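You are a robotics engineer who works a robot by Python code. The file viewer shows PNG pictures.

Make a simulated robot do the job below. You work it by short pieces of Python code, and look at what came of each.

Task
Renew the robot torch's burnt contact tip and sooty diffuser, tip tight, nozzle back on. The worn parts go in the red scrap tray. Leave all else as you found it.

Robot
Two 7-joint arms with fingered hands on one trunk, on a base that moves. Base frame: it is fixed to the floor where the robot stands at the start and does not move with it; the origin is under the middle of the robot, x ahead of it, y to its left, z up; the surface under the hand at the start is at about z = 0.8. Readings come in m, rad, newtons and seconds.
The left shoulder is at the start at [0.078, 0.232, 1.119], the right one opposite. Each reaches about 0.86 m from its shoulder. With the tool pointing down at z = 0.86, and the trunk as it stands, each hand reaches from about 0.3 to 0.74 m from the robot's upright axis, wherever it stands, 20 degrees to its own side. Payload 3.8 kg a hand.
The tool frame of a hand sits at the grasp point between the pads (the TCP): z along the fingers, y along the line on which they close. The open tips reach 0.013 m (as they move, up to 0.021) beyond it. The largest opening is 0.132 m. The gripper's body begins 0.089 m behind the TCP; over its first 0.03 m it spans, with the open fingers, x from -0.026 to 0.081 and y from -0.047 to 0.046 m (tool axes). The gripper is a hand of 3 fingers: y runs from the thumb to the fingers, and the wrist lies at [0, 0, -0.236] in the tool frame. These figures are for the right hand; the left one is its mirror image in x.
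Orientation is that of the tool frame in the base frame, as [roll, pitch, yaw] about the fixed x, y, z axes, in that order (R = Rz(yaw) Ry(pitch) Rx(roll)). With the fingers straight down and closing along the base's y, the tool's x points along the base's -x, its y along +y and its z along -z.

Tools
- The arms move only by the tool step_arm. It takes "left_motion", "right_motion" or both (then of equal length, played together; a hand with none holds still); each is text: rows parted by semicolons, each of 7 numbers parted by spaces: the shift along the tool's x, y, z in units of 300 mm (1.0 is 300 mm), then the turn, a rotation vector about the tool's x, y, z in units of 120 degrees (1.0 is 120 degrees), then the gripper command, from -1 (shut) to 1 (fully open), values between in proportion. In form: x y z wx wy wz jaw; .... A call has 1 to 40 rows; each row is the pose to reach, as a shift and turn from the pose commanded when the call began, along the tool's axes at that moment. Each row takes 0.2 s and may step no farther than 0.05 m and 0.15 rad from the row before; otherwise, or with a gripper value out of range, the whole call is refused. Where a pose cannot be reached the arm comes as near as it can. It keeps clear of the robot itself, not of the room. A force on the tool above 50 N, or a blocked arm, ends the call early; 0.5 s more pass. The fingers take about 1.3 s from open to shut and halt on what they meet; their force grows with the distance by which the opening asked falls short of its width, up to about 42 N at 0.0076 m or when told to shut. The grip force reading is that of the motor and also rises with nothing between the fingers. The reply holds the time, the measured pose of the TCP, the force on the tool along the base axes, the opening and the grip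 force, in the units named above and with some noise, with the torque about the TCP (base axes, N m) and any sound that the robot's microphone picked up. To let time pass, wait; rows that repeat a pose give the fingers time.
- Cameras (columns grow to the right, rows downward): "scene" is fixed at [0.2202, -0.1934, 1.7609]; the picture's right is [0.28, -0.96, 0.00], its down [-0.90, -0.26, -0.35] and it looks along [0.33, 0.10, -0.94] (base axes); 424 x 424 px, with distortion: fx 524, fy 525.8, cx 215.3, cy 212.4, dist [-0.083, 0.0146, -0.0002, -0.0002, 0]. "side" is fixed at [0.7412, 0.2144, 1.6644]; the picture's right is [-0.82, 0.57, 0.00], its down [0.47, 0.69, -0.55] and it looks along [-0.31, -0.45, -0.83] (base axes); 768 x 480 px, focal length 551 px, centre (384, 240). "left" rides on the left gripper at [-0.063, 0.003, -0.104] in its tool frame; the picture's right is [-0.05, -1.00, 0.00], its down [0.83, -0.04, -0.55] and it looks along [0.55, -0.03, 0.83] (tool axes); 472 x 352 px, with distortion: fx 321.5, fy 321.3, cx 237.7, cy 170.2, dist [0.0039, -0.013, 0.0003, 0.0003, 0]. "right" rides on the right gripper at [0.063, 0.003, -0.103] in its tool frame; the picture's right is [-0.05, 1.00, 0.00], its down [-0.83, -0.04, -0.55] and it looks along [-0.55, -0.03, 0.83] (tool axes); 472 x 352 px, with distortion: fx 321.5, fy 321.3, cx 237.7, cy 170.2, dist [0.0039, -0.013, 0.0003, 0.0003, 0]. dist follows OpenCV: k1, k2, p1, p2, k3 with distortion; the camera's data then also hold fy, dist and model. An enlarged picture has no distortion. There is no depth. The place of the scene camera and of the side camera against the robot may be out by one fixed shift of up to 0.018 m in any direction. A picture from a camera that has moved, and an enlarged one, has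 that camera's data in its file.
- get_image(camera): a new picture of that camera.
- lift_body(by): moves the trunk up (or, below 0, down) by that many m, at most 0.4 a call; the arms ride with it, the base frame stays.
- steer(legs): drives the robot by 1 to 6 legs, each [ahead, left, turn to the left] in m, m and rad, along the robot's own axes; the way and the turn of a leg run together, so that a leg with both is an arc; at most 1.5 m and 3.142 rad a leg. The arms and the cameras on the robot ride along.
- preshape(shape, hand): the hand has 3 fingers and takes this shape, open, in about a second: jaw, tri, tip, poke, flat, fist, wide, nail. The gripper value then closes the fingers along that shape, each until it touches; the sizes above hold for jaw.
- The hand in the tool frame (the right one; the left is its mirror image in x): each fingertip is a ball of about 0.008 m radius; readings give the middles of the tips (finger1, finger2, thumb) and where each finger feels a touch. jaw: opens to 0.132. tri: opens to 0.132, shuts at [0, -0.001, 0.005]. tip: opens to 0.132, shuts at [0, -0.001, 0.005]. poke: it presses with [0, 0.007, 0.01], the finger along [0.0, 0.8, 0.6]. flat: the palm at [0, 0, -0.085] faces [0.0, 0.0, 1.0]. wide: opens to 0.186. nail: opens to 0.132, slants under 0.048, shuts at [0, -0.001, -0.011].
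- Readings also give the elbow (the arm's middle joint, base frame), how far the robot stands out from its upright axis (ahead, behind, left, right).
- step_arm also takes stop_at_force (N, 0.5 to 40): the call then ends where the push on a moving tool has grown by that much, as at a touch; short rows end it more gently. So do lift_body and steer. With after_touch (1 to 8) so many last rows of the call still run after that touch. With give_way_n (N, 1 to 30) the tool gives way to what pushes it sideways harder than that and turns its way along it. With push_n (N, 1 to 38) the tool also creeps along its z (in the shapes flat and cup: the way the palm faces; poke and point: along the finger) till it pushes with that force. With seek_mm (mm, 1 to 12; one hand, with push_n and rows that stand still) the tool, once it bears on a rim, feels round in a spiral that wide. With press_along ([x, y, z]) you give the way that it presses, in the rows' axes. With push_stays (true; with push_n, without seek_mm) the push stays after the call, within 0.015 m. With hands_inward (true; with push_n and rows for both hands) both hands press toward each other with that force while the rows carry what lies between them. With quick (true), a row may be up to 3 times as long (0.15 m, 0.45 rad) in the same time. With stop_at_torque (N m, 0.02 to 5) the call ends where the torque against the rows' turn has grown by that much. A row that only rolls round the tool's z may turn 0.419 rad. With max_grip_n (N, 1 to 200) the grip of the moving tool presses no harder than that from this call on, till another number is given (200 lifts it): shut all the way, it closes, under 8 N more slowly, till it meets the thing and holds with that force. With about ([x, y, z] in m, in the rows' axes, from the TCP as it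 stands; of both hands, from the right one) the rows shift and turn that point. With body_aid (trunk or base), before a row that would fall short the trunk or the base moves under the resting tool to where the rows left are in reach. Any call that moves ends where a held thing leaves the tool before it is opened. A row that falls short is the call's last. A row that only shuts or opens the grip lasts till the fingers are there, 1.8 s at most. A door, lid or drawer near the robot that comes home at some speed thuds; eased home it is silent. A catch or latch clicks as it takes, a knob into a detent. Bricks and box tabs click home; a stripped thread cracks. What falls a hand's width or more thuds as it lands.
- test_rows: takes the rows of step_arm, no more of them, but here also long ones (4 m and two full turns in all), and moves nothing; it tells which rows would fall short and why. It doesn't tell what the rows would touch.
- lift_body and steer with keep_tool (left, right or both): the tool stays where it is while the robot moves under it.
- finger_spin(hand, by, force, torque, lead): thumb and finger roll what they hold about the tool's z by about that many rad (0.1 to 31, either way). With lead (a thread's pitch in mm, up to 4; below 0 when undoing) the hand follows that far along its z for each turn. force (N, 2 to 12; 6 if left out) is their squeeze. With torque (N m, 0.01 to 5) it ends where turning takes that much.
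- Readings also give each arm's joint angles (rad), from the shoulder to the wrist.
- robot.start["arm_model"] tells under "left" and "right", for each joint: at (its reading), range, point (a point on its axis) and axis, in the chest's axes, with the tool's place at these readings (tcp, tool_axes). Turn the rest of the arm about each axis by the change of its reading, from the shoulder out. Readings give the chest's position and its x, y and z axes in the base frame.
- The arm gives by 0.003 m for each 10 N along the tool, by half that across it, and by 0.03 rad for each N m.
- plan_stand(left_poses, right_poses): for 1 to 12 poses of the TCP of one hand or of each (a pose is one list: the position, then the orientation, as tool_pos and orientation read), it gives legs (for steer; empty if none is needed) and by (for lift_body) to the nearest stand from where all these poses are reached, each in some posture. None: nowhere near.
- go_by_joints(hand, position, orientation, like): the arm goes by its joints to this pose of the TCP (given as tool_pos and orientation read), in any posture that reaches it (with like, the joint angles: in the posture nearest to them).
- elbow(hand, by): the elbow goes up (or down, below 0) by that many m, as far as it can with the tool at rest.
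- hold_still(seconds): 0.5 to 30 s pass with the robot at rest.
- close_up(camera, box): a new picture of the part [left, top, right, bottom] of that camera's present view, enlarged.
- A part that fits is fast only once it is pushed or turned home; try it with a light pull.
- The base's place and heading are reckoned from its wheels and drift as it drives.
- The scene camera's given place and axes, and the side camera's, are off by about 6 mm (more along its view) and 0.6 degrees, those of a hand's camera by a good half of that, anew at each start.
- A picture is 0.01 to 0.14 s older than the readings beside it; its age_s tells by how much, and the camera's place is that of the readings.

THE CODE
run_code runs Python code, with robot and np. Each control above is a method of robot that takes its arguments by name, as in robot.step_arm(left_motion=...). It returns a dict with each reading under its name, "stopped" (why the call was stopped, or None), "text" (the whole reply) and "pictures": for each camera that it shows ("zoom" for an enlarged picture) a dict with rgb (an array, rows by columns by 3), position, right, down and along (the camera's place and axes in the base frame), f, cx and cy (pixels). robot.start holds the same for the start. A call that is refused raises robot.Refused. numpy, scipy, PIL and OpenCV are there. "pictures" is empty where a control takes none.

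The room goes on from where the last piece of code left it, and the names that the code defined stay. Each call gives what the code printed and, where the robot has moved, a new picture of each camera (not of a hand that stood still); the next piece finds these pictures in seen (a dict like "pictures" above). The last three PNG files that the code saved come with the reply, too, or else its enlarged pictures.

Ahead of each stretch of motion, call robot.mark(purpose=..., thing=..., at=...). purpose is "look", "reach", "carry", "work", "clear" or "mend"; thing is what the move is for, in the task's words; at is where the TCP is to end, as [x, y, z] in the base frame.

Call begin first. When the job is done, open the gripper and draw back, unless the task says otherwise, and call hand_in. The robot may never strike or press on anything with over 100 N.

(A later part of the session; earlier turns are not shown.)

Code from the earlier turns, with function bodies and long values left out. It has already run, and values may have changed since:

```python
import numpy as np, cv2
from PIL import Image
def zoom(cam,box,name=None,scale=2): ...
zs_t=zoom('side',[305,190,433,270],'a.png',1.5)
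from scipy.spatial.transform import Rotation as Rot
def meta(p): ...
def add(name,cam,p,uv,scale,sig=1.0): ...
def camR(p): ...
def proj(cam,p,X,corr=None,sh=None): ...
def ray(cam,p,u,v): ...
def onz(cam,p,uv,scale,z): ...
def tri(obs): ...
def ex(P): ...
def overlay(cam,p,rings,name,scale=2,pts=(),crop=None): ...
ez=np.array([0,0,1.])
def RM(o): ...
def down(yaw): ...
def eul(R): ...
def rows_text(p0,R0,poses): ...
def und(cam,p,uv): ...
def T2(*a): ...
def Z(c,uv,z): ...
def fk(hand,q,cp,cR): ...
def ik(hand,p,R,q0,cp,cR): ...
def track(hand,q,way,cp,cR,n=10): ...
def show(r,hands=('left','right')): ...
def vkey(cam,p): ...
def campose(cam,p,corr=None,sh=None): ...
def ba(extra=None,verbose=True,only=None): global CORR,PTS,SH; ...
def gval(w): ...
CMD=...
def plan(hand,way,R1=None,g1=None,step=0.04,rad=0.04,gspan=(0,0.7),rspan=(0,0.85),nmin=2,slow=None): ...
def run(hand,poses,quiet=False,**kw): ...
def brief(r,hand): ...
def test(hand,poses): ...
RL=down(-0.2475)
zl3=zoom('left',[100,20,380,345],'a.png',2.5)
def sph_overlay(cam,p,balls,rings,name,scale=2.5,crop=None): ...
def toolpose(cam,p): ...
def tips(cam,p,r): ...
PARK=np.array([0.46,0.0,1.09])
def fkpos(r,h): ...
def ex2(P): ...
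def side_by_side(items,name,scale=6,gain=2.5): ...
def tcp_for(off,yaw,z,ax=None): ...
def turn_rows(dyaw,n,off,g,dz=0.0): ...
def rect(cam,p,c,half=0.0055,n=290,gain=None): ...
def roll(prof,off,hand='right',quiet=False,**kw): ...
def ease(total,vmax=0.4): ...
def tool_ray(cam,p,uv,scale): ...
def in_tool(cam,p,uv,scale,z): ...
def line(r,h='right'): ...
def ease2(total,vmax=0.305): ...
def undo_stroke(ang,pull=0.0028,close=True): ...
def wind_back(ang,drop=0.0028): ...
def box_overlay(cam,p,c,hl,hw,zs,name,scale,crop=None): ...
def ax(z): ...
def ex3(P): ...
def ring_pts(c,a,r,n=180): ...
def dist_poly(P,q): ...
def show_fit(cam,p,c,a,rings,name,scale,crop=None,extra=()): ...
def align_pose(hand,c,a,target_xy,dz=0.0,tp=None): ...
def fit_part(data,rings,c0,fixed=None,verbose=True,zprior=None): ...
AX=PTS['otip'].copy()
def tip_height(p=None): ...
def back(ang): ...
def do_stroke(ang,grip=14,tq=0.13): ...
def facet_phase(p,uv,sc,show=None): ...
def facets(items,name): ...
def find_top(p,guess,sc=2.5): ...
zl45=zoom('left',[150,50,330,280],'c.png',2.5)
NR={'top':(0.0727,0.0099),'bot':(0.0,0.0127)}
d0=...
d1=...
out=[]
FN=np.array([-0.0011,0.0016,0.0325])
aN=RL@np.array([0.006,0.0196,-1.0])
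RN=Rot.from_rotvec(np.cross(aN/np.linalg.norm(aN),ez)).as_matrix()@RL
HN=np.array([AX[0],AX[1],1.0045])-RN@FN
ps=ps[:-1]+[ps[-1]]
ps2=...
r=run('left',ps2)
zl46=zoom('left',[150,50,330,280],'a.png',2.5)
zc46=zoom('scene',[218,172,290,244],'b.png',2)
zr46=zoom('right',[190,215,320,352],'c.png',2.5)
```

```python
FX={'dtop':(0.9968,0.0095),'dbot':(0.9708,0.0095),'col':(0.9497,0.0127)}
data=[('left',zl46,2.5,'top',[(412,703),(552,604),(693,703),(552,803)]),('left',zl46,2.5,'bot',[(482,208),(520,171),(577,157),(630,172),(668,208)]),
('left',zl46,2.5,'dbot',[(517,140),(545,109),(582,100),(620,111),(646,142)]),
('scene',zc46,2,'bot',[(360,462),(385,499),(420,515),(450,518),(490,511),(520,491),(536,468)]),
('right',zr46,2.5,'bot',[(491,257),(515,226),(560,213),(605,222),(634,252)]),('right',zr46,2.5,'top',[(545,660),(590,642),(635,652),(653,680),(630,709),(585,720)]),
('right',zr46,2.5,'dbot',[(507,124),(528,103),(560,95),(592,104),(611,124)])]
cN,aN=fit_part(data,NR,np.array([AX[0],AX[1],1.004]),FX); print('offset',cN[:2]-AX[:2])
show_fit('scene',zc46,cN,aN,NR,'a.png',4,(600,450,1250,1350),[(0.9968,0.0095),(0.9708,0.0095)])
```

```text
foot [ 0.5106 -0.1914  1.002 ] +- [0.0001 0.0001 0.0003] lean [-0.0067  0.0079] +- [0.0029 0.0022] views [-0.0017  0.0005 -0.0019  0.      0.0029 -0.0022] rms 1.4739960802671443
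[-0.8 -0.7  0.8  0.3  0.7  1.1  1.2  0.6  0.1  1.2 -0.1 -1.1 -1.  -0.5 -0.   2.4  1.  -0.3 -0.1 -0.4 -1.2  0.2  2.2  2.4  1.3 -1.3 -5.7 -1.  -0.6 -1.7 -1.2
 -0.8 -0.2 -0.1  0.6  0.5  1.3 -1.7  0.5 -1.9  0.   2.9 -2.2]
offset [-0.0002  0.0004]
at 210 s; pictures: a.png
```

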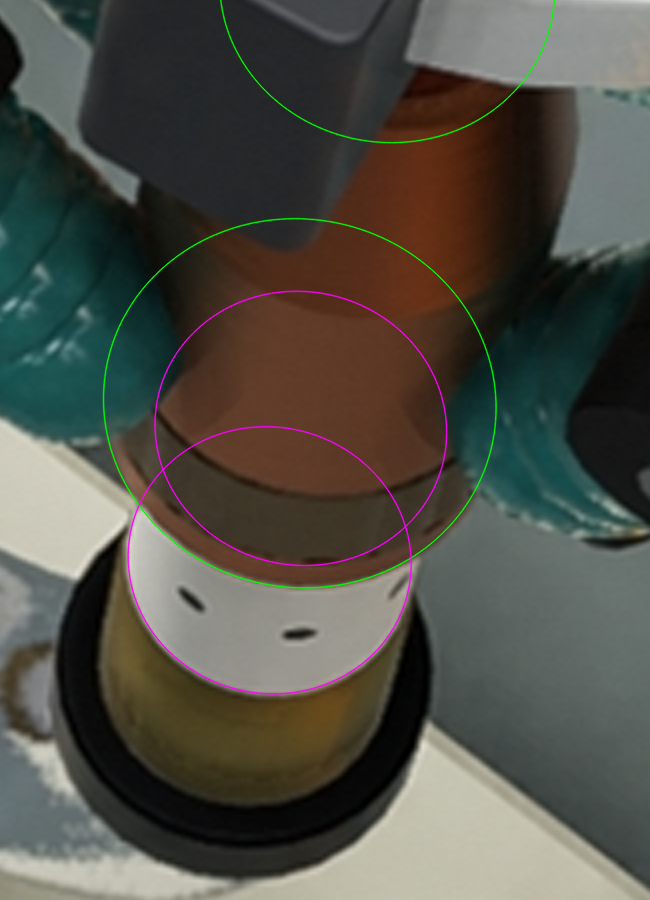

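```python
p0,R0,_=CMD['left']; p1=p0+np.array([0.0002,-0.0003,0])
r=run('left',[(p1-ez*d,R0,-1) for d in (0.002,0.0055,0.010,0.015,0.020,0.025,0.030,0.034,0.037)],stop_at_force=6)
zl47=zoom('left',[150,50,330,280],'a.png',2.5); zr47=zoom('right',[190,195,320,332],'b.png',2.5)
```

```text
time_s: 211.6
left_tool_pos: [0.5098, -0.1925, 0.9993]
left_orientation: [3.128, -0.006, 2.897]
left_force: [-0.6, 0.6, -0.6]
left_torque: [0.0, 0.0, 0.0]
left_grip_width: 0.0174
left_finger_force: 22.5
left_fingertips: [[-0.0119, 0.0162, 0.0047], [0.0117, 0.0141, 0.0053], [0.0005, -0.016, 0.0028]]
left_touch: [[-0.009, 0.0118, 0.0048], [0.0077, 0.0109, 0.0052], [-0.001, -0.011, 0.0043]]
left_joint angles: [2.199, 0.415, -1.459, 1.038, -1.264, 1.6, -0.483]
left joints allow a turn about the tool's z of: [2.443, -3.84]
cmd [ 0.5097 -0.1941  1.    ]
at 212 s; pictures: scene, left, side, a.png, b.png
```

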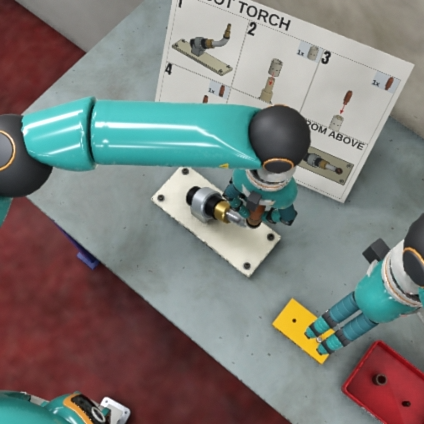

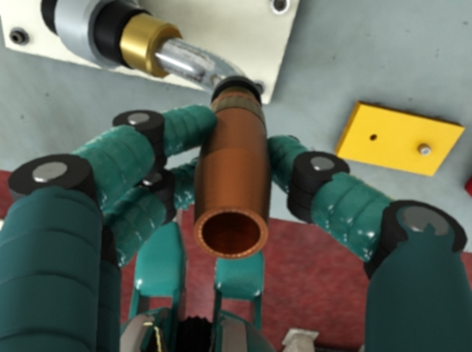

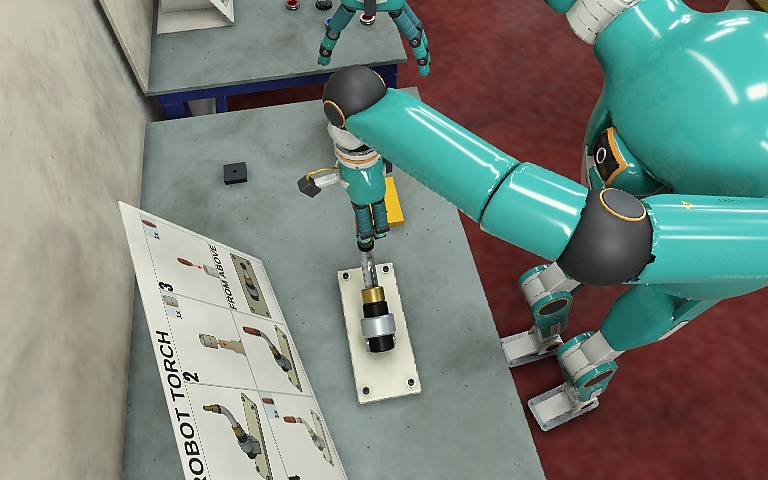

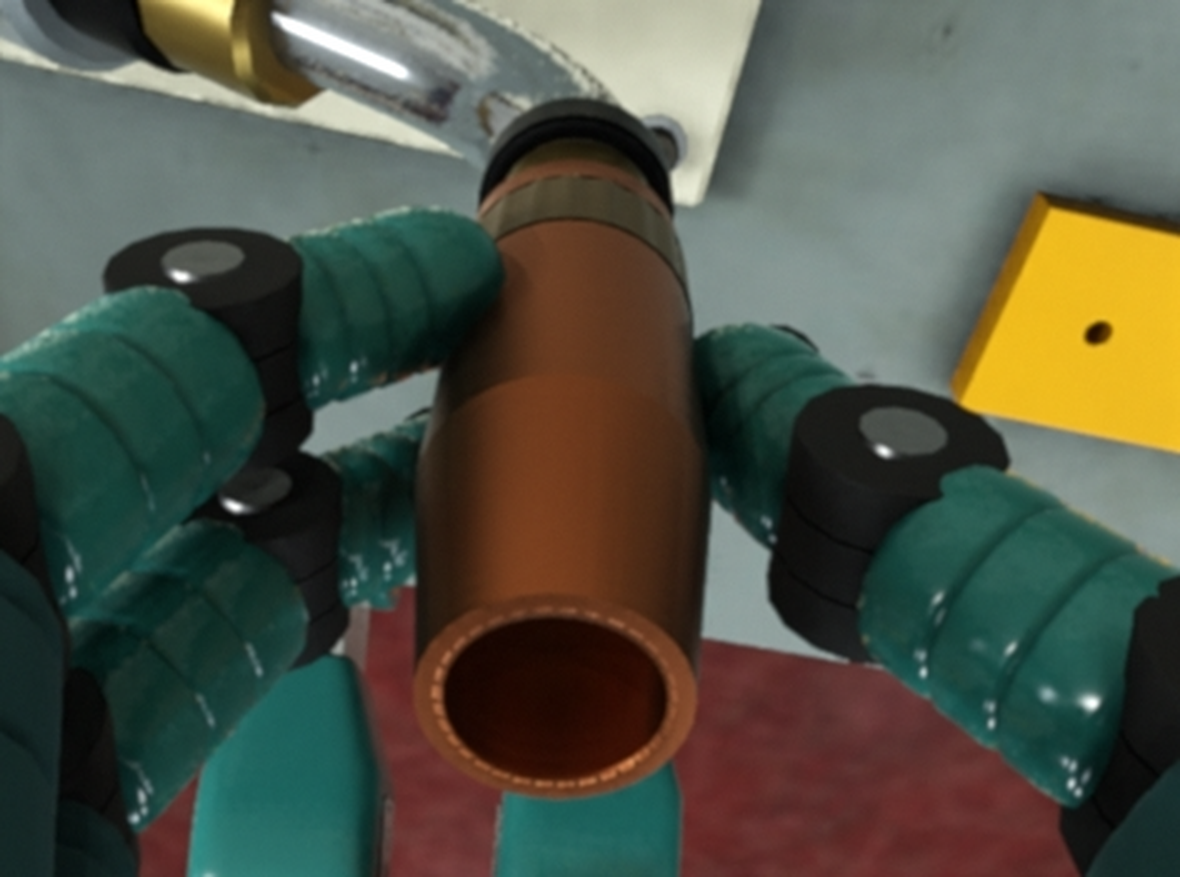

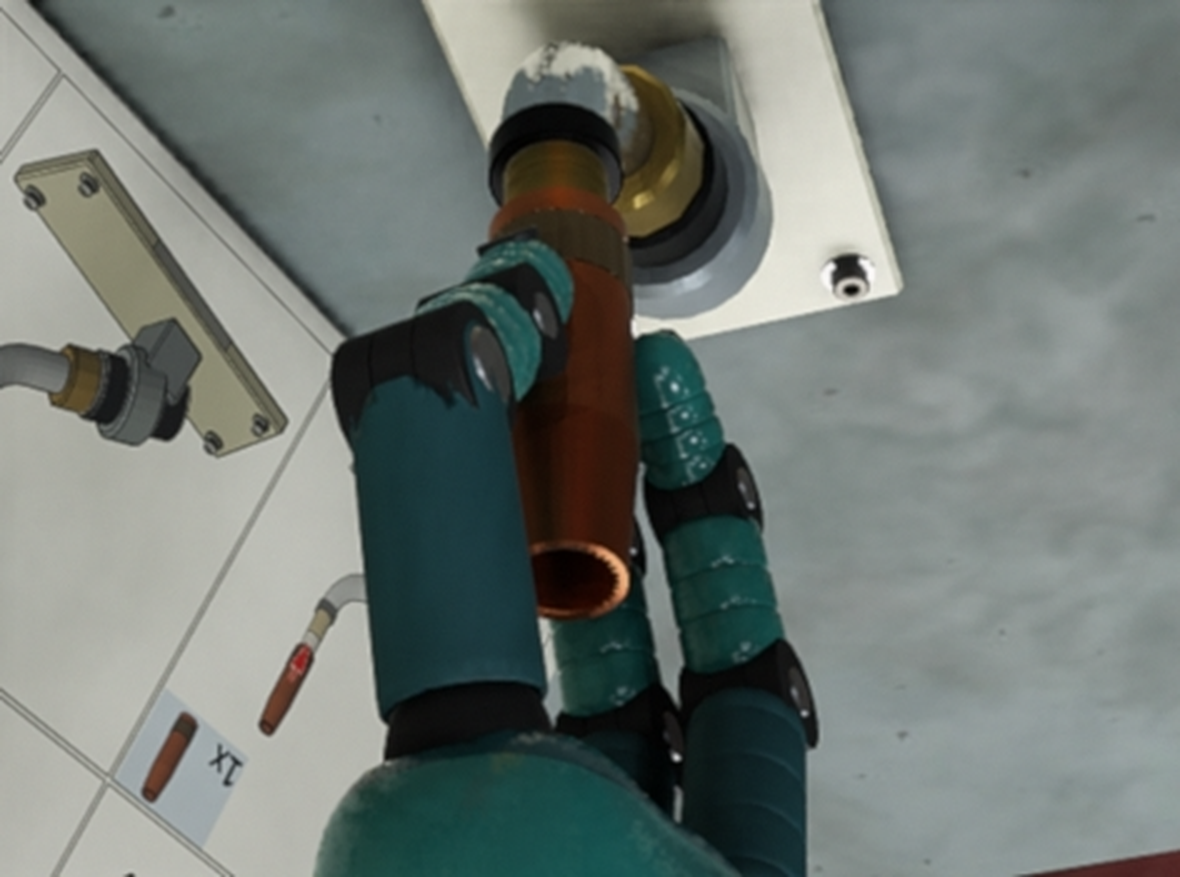

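```python
print(CMD['left'])
print(RN, PARK, AX)
zoom('right',[190,195,320,332],'r_pre.png',1.5) if False else None
```

```text
[array([ 0.5097, -0.1941,  1.    ]), array([[-0.9695,  0.245 , -0.001 ],
       [ 0.2449,  0.9693,  0.0205],
       [ 0.006 ,  0.0196, -0.9998]]), -1]
[[-0.9695  0.245  -0.001 ]
 [ 0.2449  0.9693  0.0205]
 [ 0.006   0.0196 -0.9998]] [0.46 0.   1.09] [ 0.5109 -0.1918  1.0209]
at 212 s; pictures: none, as the robot has not moved
```

```python
robot.mark(purpose='work',thing='nozzle',at=[0.51,-0.194,0.983])
p0=CMD['left'][0].copy()
poses=[(p0-ez*0.003*k,RN,-1) for k in range(1,9)]
r=run('left',poses,quiet=True,max_grip_n=35,stop_at_force=28)
print(r['text'])
a=zoom('right',[190,195,320,332],'r_seat.png',1.5)
b=zoom('side',[305,190,433,270],'s_seat.png',1.5)
```

```text
time_s: 213.6
left_tool_pos: [0.508, -0.1946, 0.9817]
left_orientation: [3.127, 0.001, 2.894]
left_force: [0.1, -0.5, 12.7]
left_torque: [0.06, 0.0, 0.01]
left_grip_width: 0.0182
left_finger_force: 35.8
left_shape: jaw
left_fingertips: [[-0.0122, 0.016, 0.0047], [0.0126, 0.0137, 0.0034], [0.0006, -0.0157, 0.0032]]
left_touch: [[-0.0083, 0.0135, 0.0044], [0.0079, 0.0109, 0.005], [-0.0013, -0.0097, 0.0028]]
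left_joint angles: [2.173, 0.415, -1.468, 1.066, -1.285, 1.569, -0.468]
left_elbow: [0.4168, 0.0884, 1.2126]
right_tool_pos: [0.3839, -0.3503, 1.1306]
right_orientation: [-3.138, 0.001, -2.25]
right_force: [0.2, -0.2, 0.3]
right_torque: [-0.01, 0.04, 0.01]
right_grip_width: 0.1319
right_finger_force: 0.1
right_shape: tip
right_fingertips: [[0.0119, 0.0735, 0.0052], [-0.0117, 0.0744, 0.0053], [-0.0012, -0.0755, 0.0042]]
right_joint angles: [2.176, 1.358, -1.227, 1.723, -1.14, 1.885, 1.367]
right_elbow: [0.1527, -0.5082, 1.2623]
left joints allow a turn about the tool's z of: [2.443, -3.84]
trunk travel left (down, up): [-0.421, 0.061]
robot x, y, heading: [0.0, 0.0037, -0.252]
stands out: [0.628, 0.28, 0.302, 0.523]
chest position: [0.0244, -0.0061, 1.1235]
chest axes: [[0.9071, -0.2292, -0.3529], [0.2449, 0.9695, -0.0002], [0.3422, -0.0863, 0.9356]]
heard: snap
at 214 s; pictures: scene, left, side, r_seat.png, s_seat.png
```

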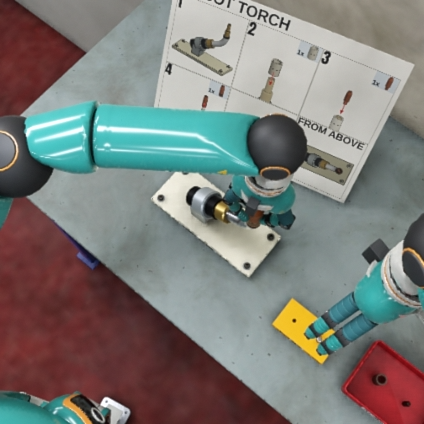

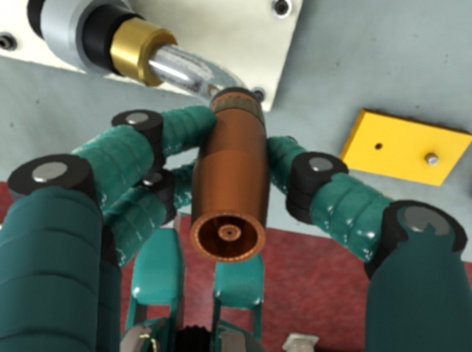

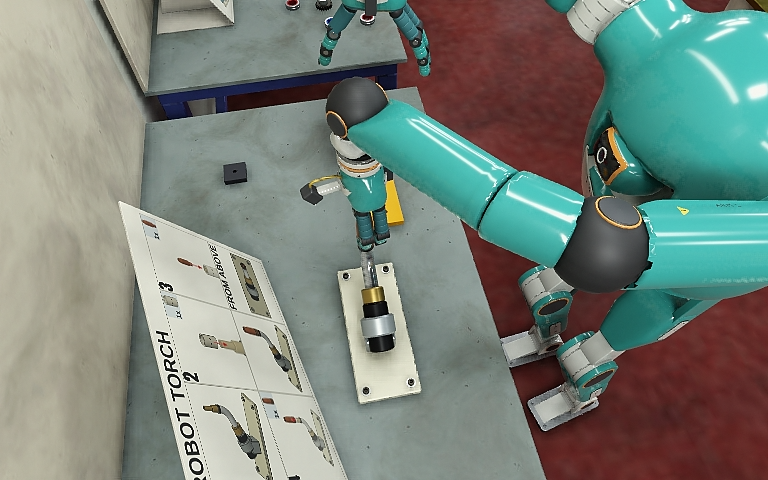

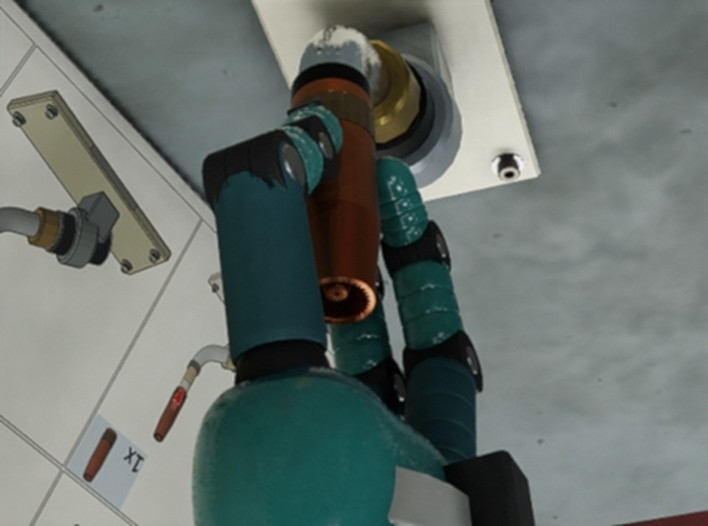

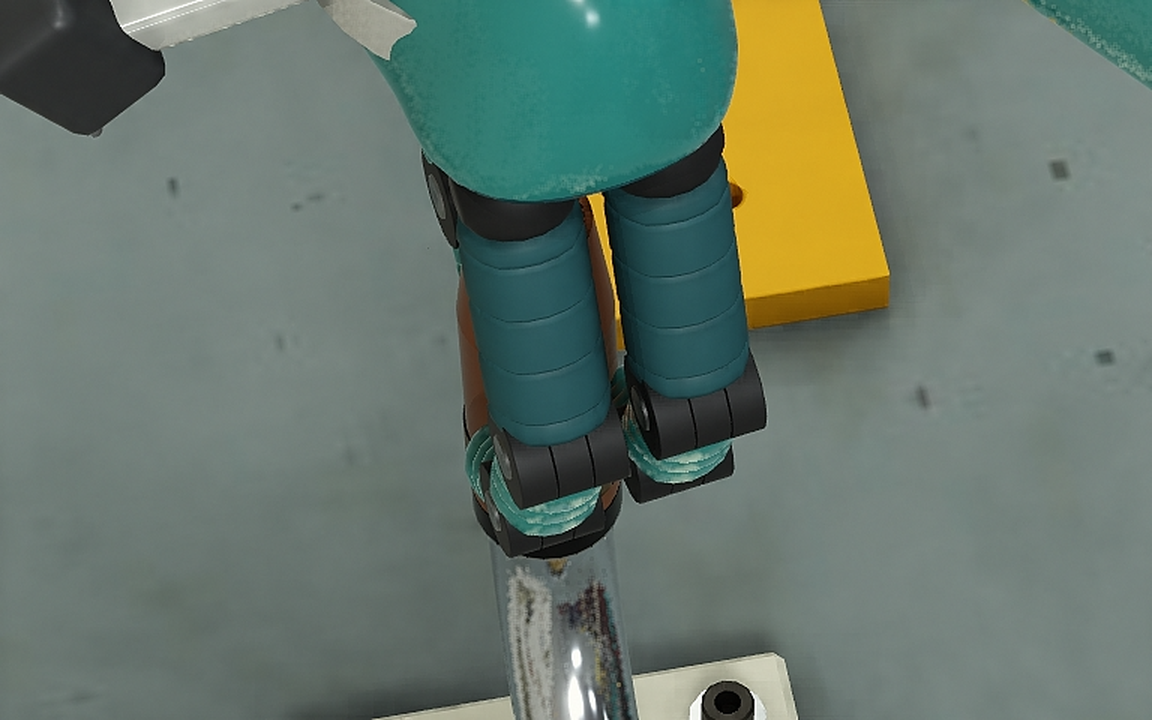

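```python
robot.mark(purpose='work',thing='nozzle',at=[0.509,-0.194,0.984])
p0=CMD['left'][0].copy(); print(p0)
zs=[0.980,0.983,0.9845,0.9845]
poses=[(np.array([p0[0],p0[1],z]),RN,-1) for z in zs]
r=run('left',poses,quiet=True)
line(r,'left')
a=zoom('right',[190,195,320,332],'r_pull.png',1.5)
```

```text
[ 0.5097 -0.1941  0.976 ]
214.5 None pos [0.5089, -0.1934, 0.9832] F [-1.9, -0.1, -2.2] None Tz 0.0 w 0.0183 34.3 [[-0.0087, 0.0131, 0.0035], [0.0087, 0.0115, 0.0044], [-0.0015, -0.0097, 0.0026]] q7 -0.473 heard None
at 215 s; pictures: scene, side, r_pull.png
```

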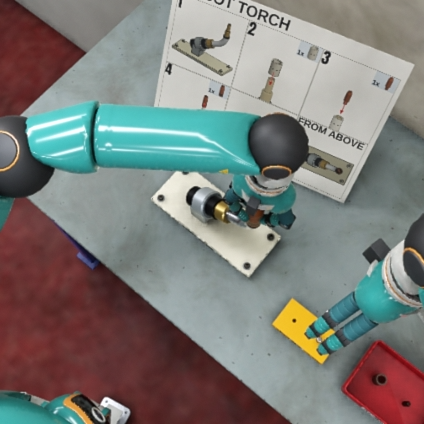

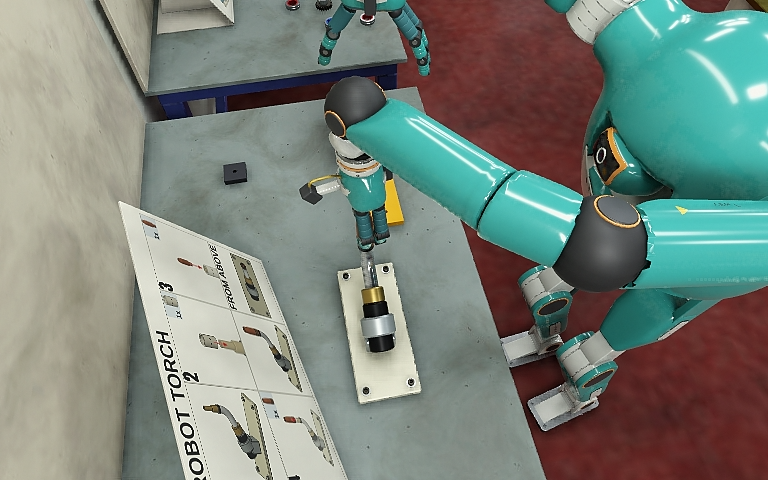

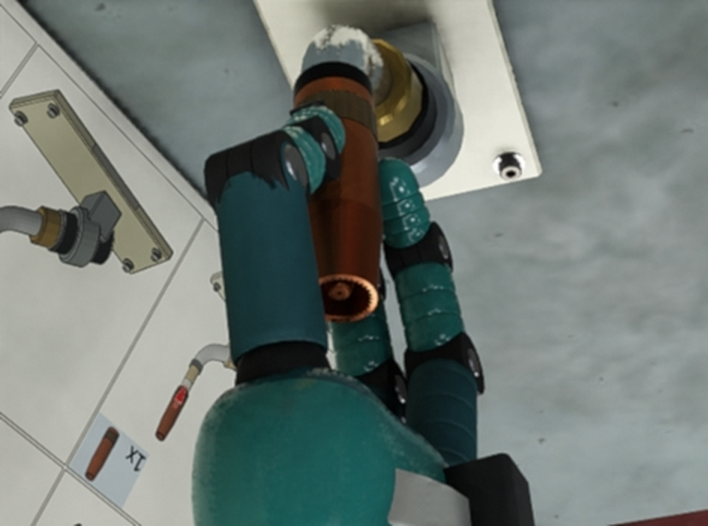

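```python
robot.mark(purpose='clear',thing='nozzle',at=[float(x) for x in PARK])
p0=CMD['left'][0].copy()
r=run('left',[(p0,RN,gval(0.056))],quiet=True)
line(r,'left')
if r['left_grip_width']>0.045 and not r.get('left_touch'):
    poses=plan('left',[[p0[0],p0[1],1.085],PARK],R1=RL,g1=1,step=0.04,rad=0.035,gspan=(0.35,0.95),rspan=(0.4,0.95))
    for p,R,g in poses: print(np.round(p,3),round(g,2))
    print(test('left',poses))
```

```text
215.9 None pos [0.5097, -0.1936, 0.9837] F [-0.8, -0.1, 0.8] [-1.05, 0.19, -0.77] Tz 0.0 w 0.0555 0.0 None q7 -0.471 heard None
[ 0.51  -0.194  0.994] -0.15
[ 0.51  -0.194  1.019] -0.15
[ 0.509 -0.193  1.059] -0.15
[ 0.503 -0.168  1.085] -0.06
[ 0.493 -0.13   1.087] 0.14
[ 0.483 -0.091  1.088] 0.33
[ 0.474 -0.053  1.089] 0.52
[ 0.466 -0.024  1.089] 0.71
[ 0.462 -0.007  1.09 ] 0.9
[0.46 0.   1.09] 1.0
every row is in reach
left fingertips at the last pose, as now bent (base frame): [[0.48, 0.032, 1.083], [0.457, 0.038, 1.083], [0.451, -0.035, 1.084]]
None
at 216 s; pictures: scene, left, side
```

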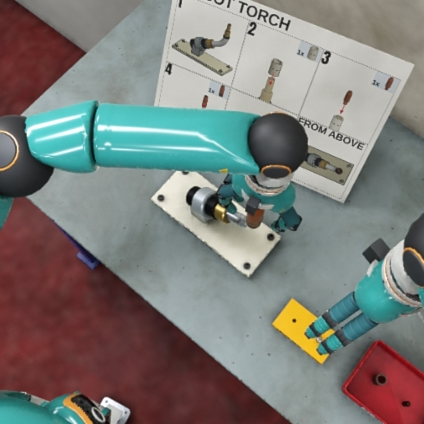

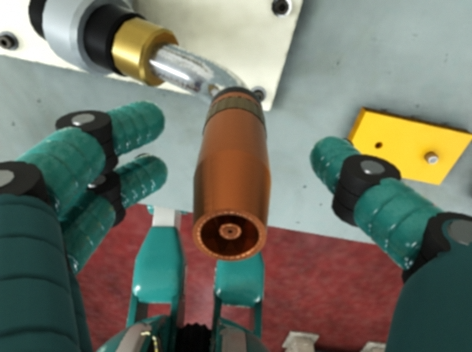

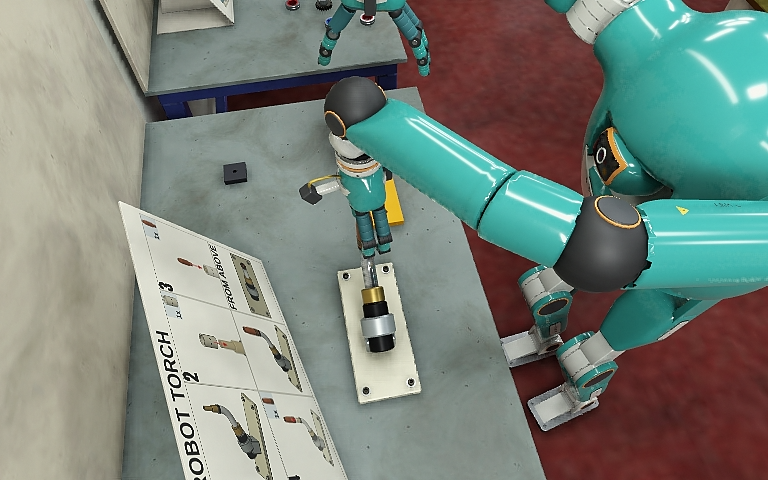

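```python
r=run('left',poses,quiet=True)
line(r,'left')
b=zoom('side',[305,190,433,270],'s_final.png',1.5)
Image.fromarray(zs_t['rgb']).resize((int(zs_t['rgb'].shape[1]*1.5),int(zs_t['rgb'].shape[0]*1.5)),Image.LANCZOS).save('s_orig.png')
a=zoom('right',[190,195,320,332],'r_final.png',1.5)
```

```text
218.4 None pos [0.4605, 0.0005, 1.089] F [0.1, 0.2, -1.2] None Tz 0.01 w 0.1291 0.0 None q7 -0.337 heard None
at 218 s; pictures: scene, left, side, s_final.png, s_orig.png, r_final.png
```

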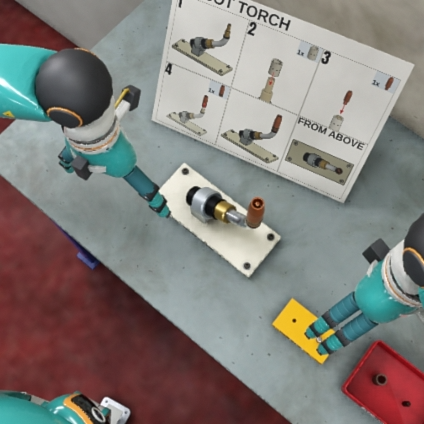

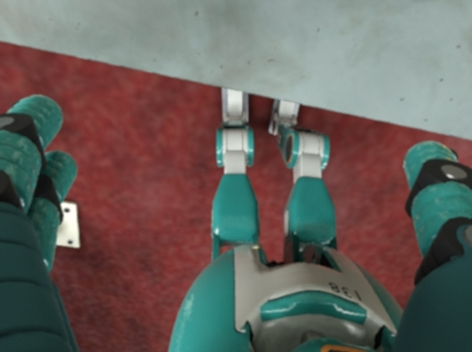

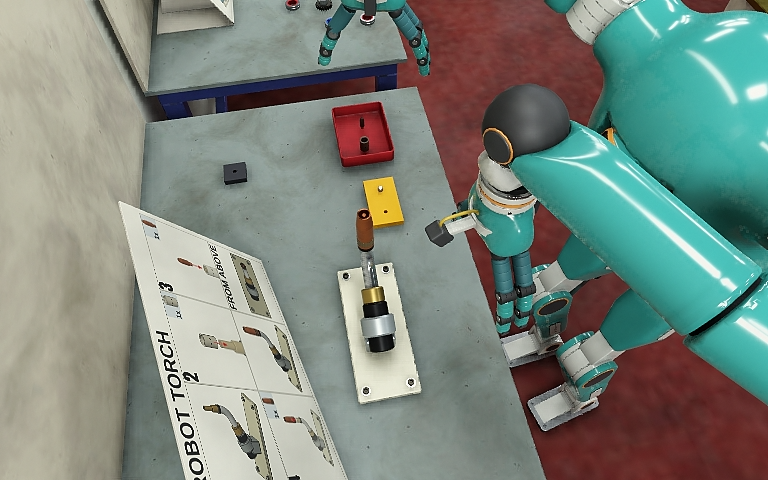

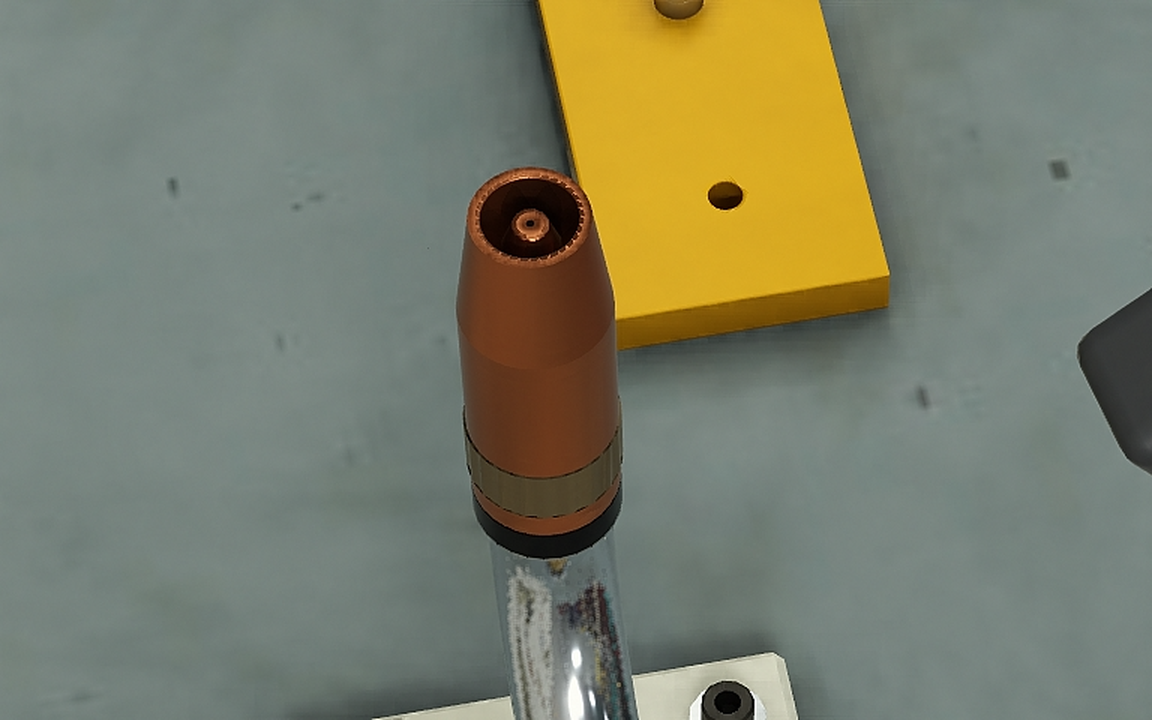

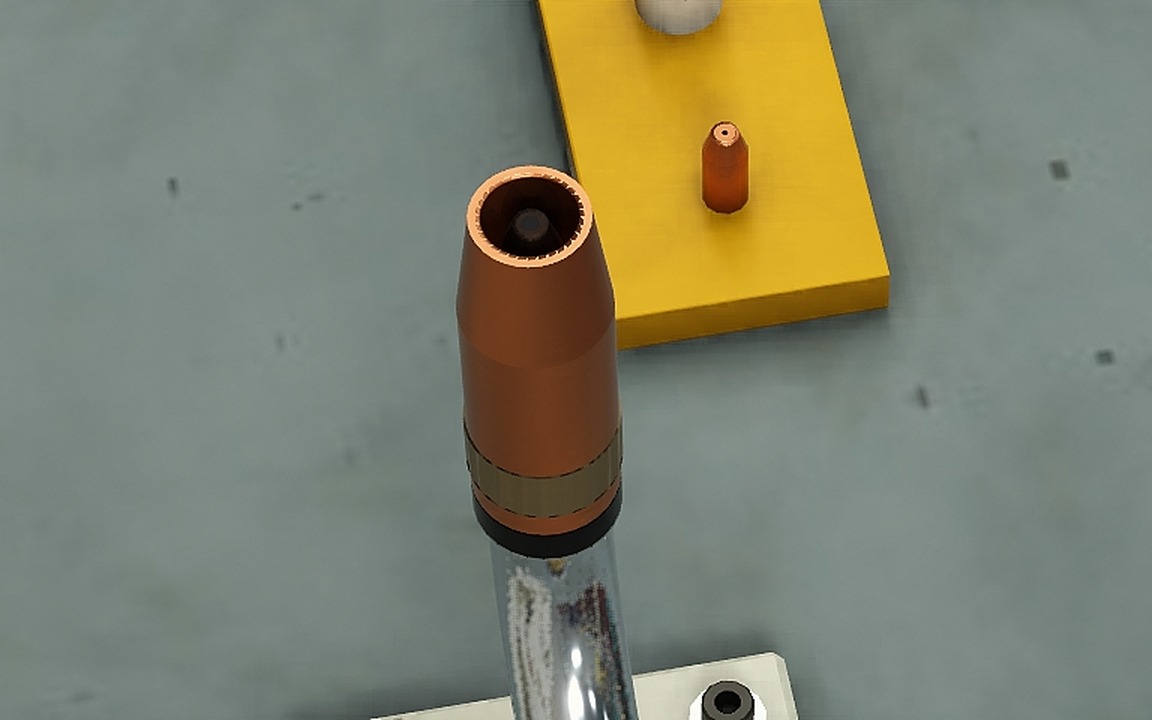

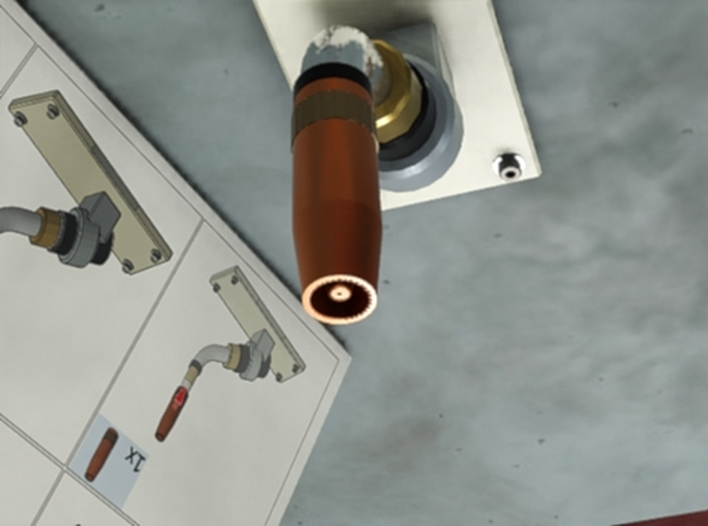

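```python
zoom('side',[300,90,428,170],'tray_final.png',1.3)
s0=robot.start['pictures']['side']['rgb']; s1=robot.get_image(camera='side')['pictures']['side']['rgb']
Image.fromarray(np.vstack([s0,s1])).save('side_cmp.png')
c0=robot.start['pictures']['scene']['rgb']; c1=robot.get_image(camera='scene')['pictures']['scene']['rgb']
Image.fromarray(np.hstack([c0,c1])).resize((1696,848),Image.LANCZOS).save('scene_cmp.png')
```

```text
at 218 s; pictures: tray_final.png, side_cmp.png, scene_cmp.png
```

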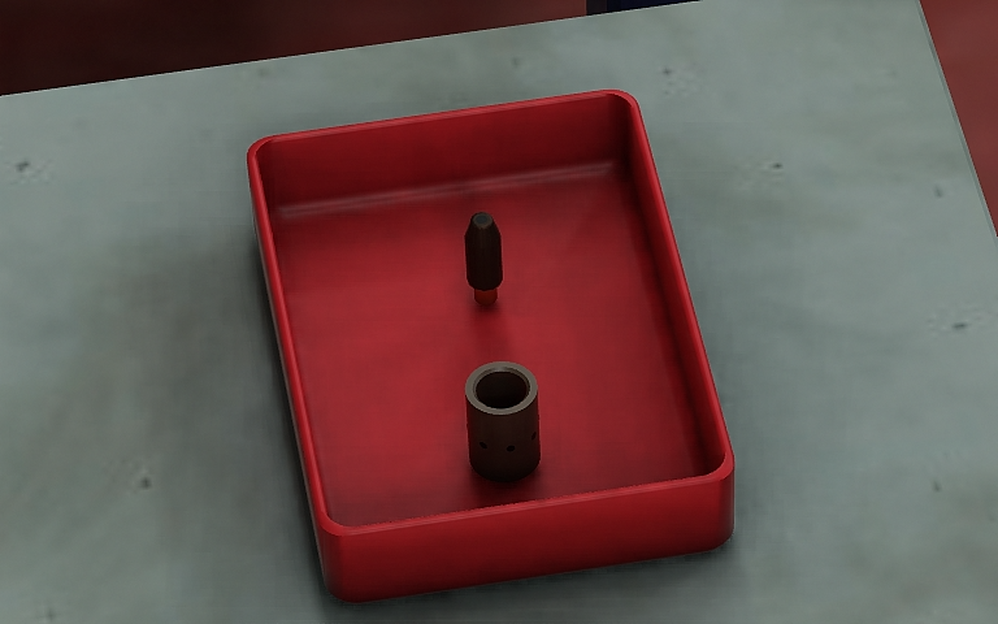

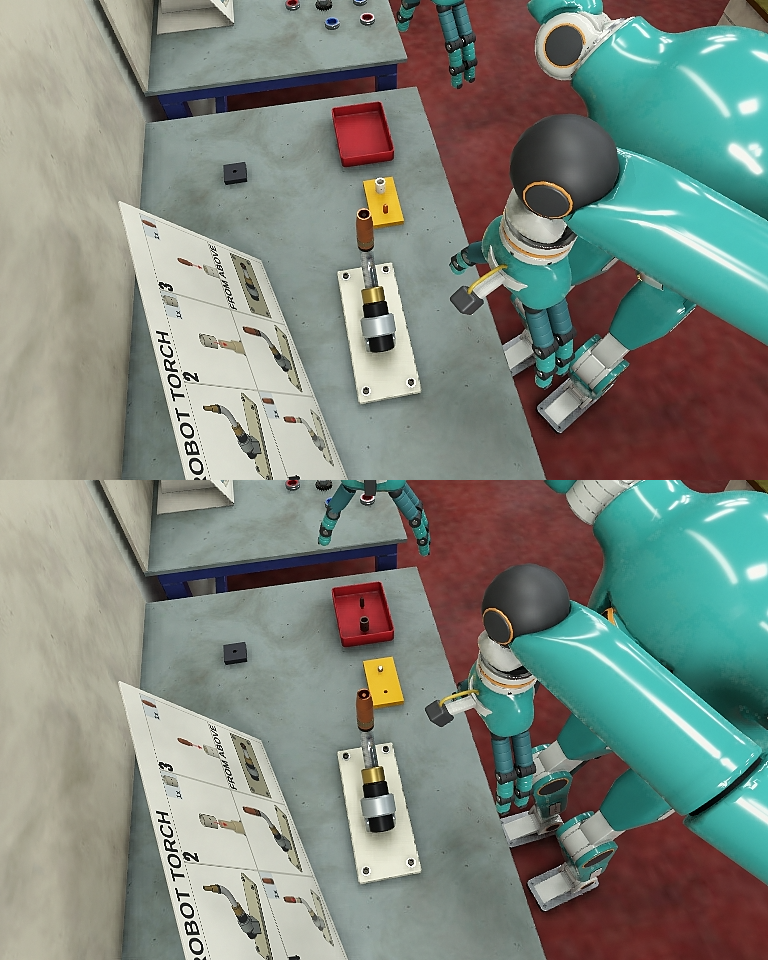

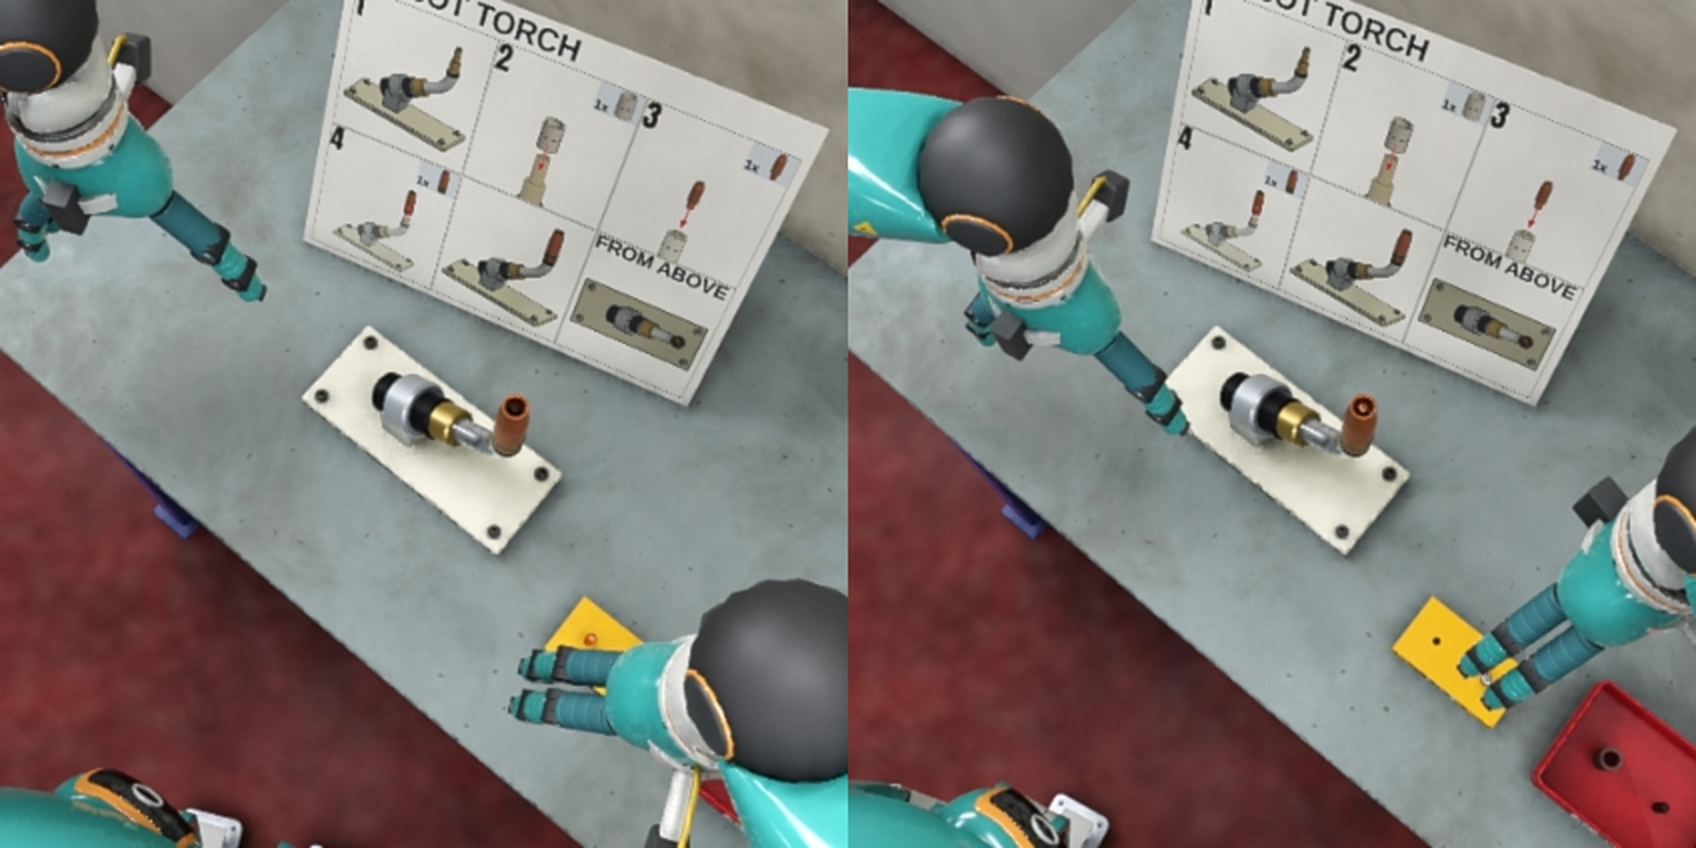

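Request:
hand_in()

```text
Handed in.
```

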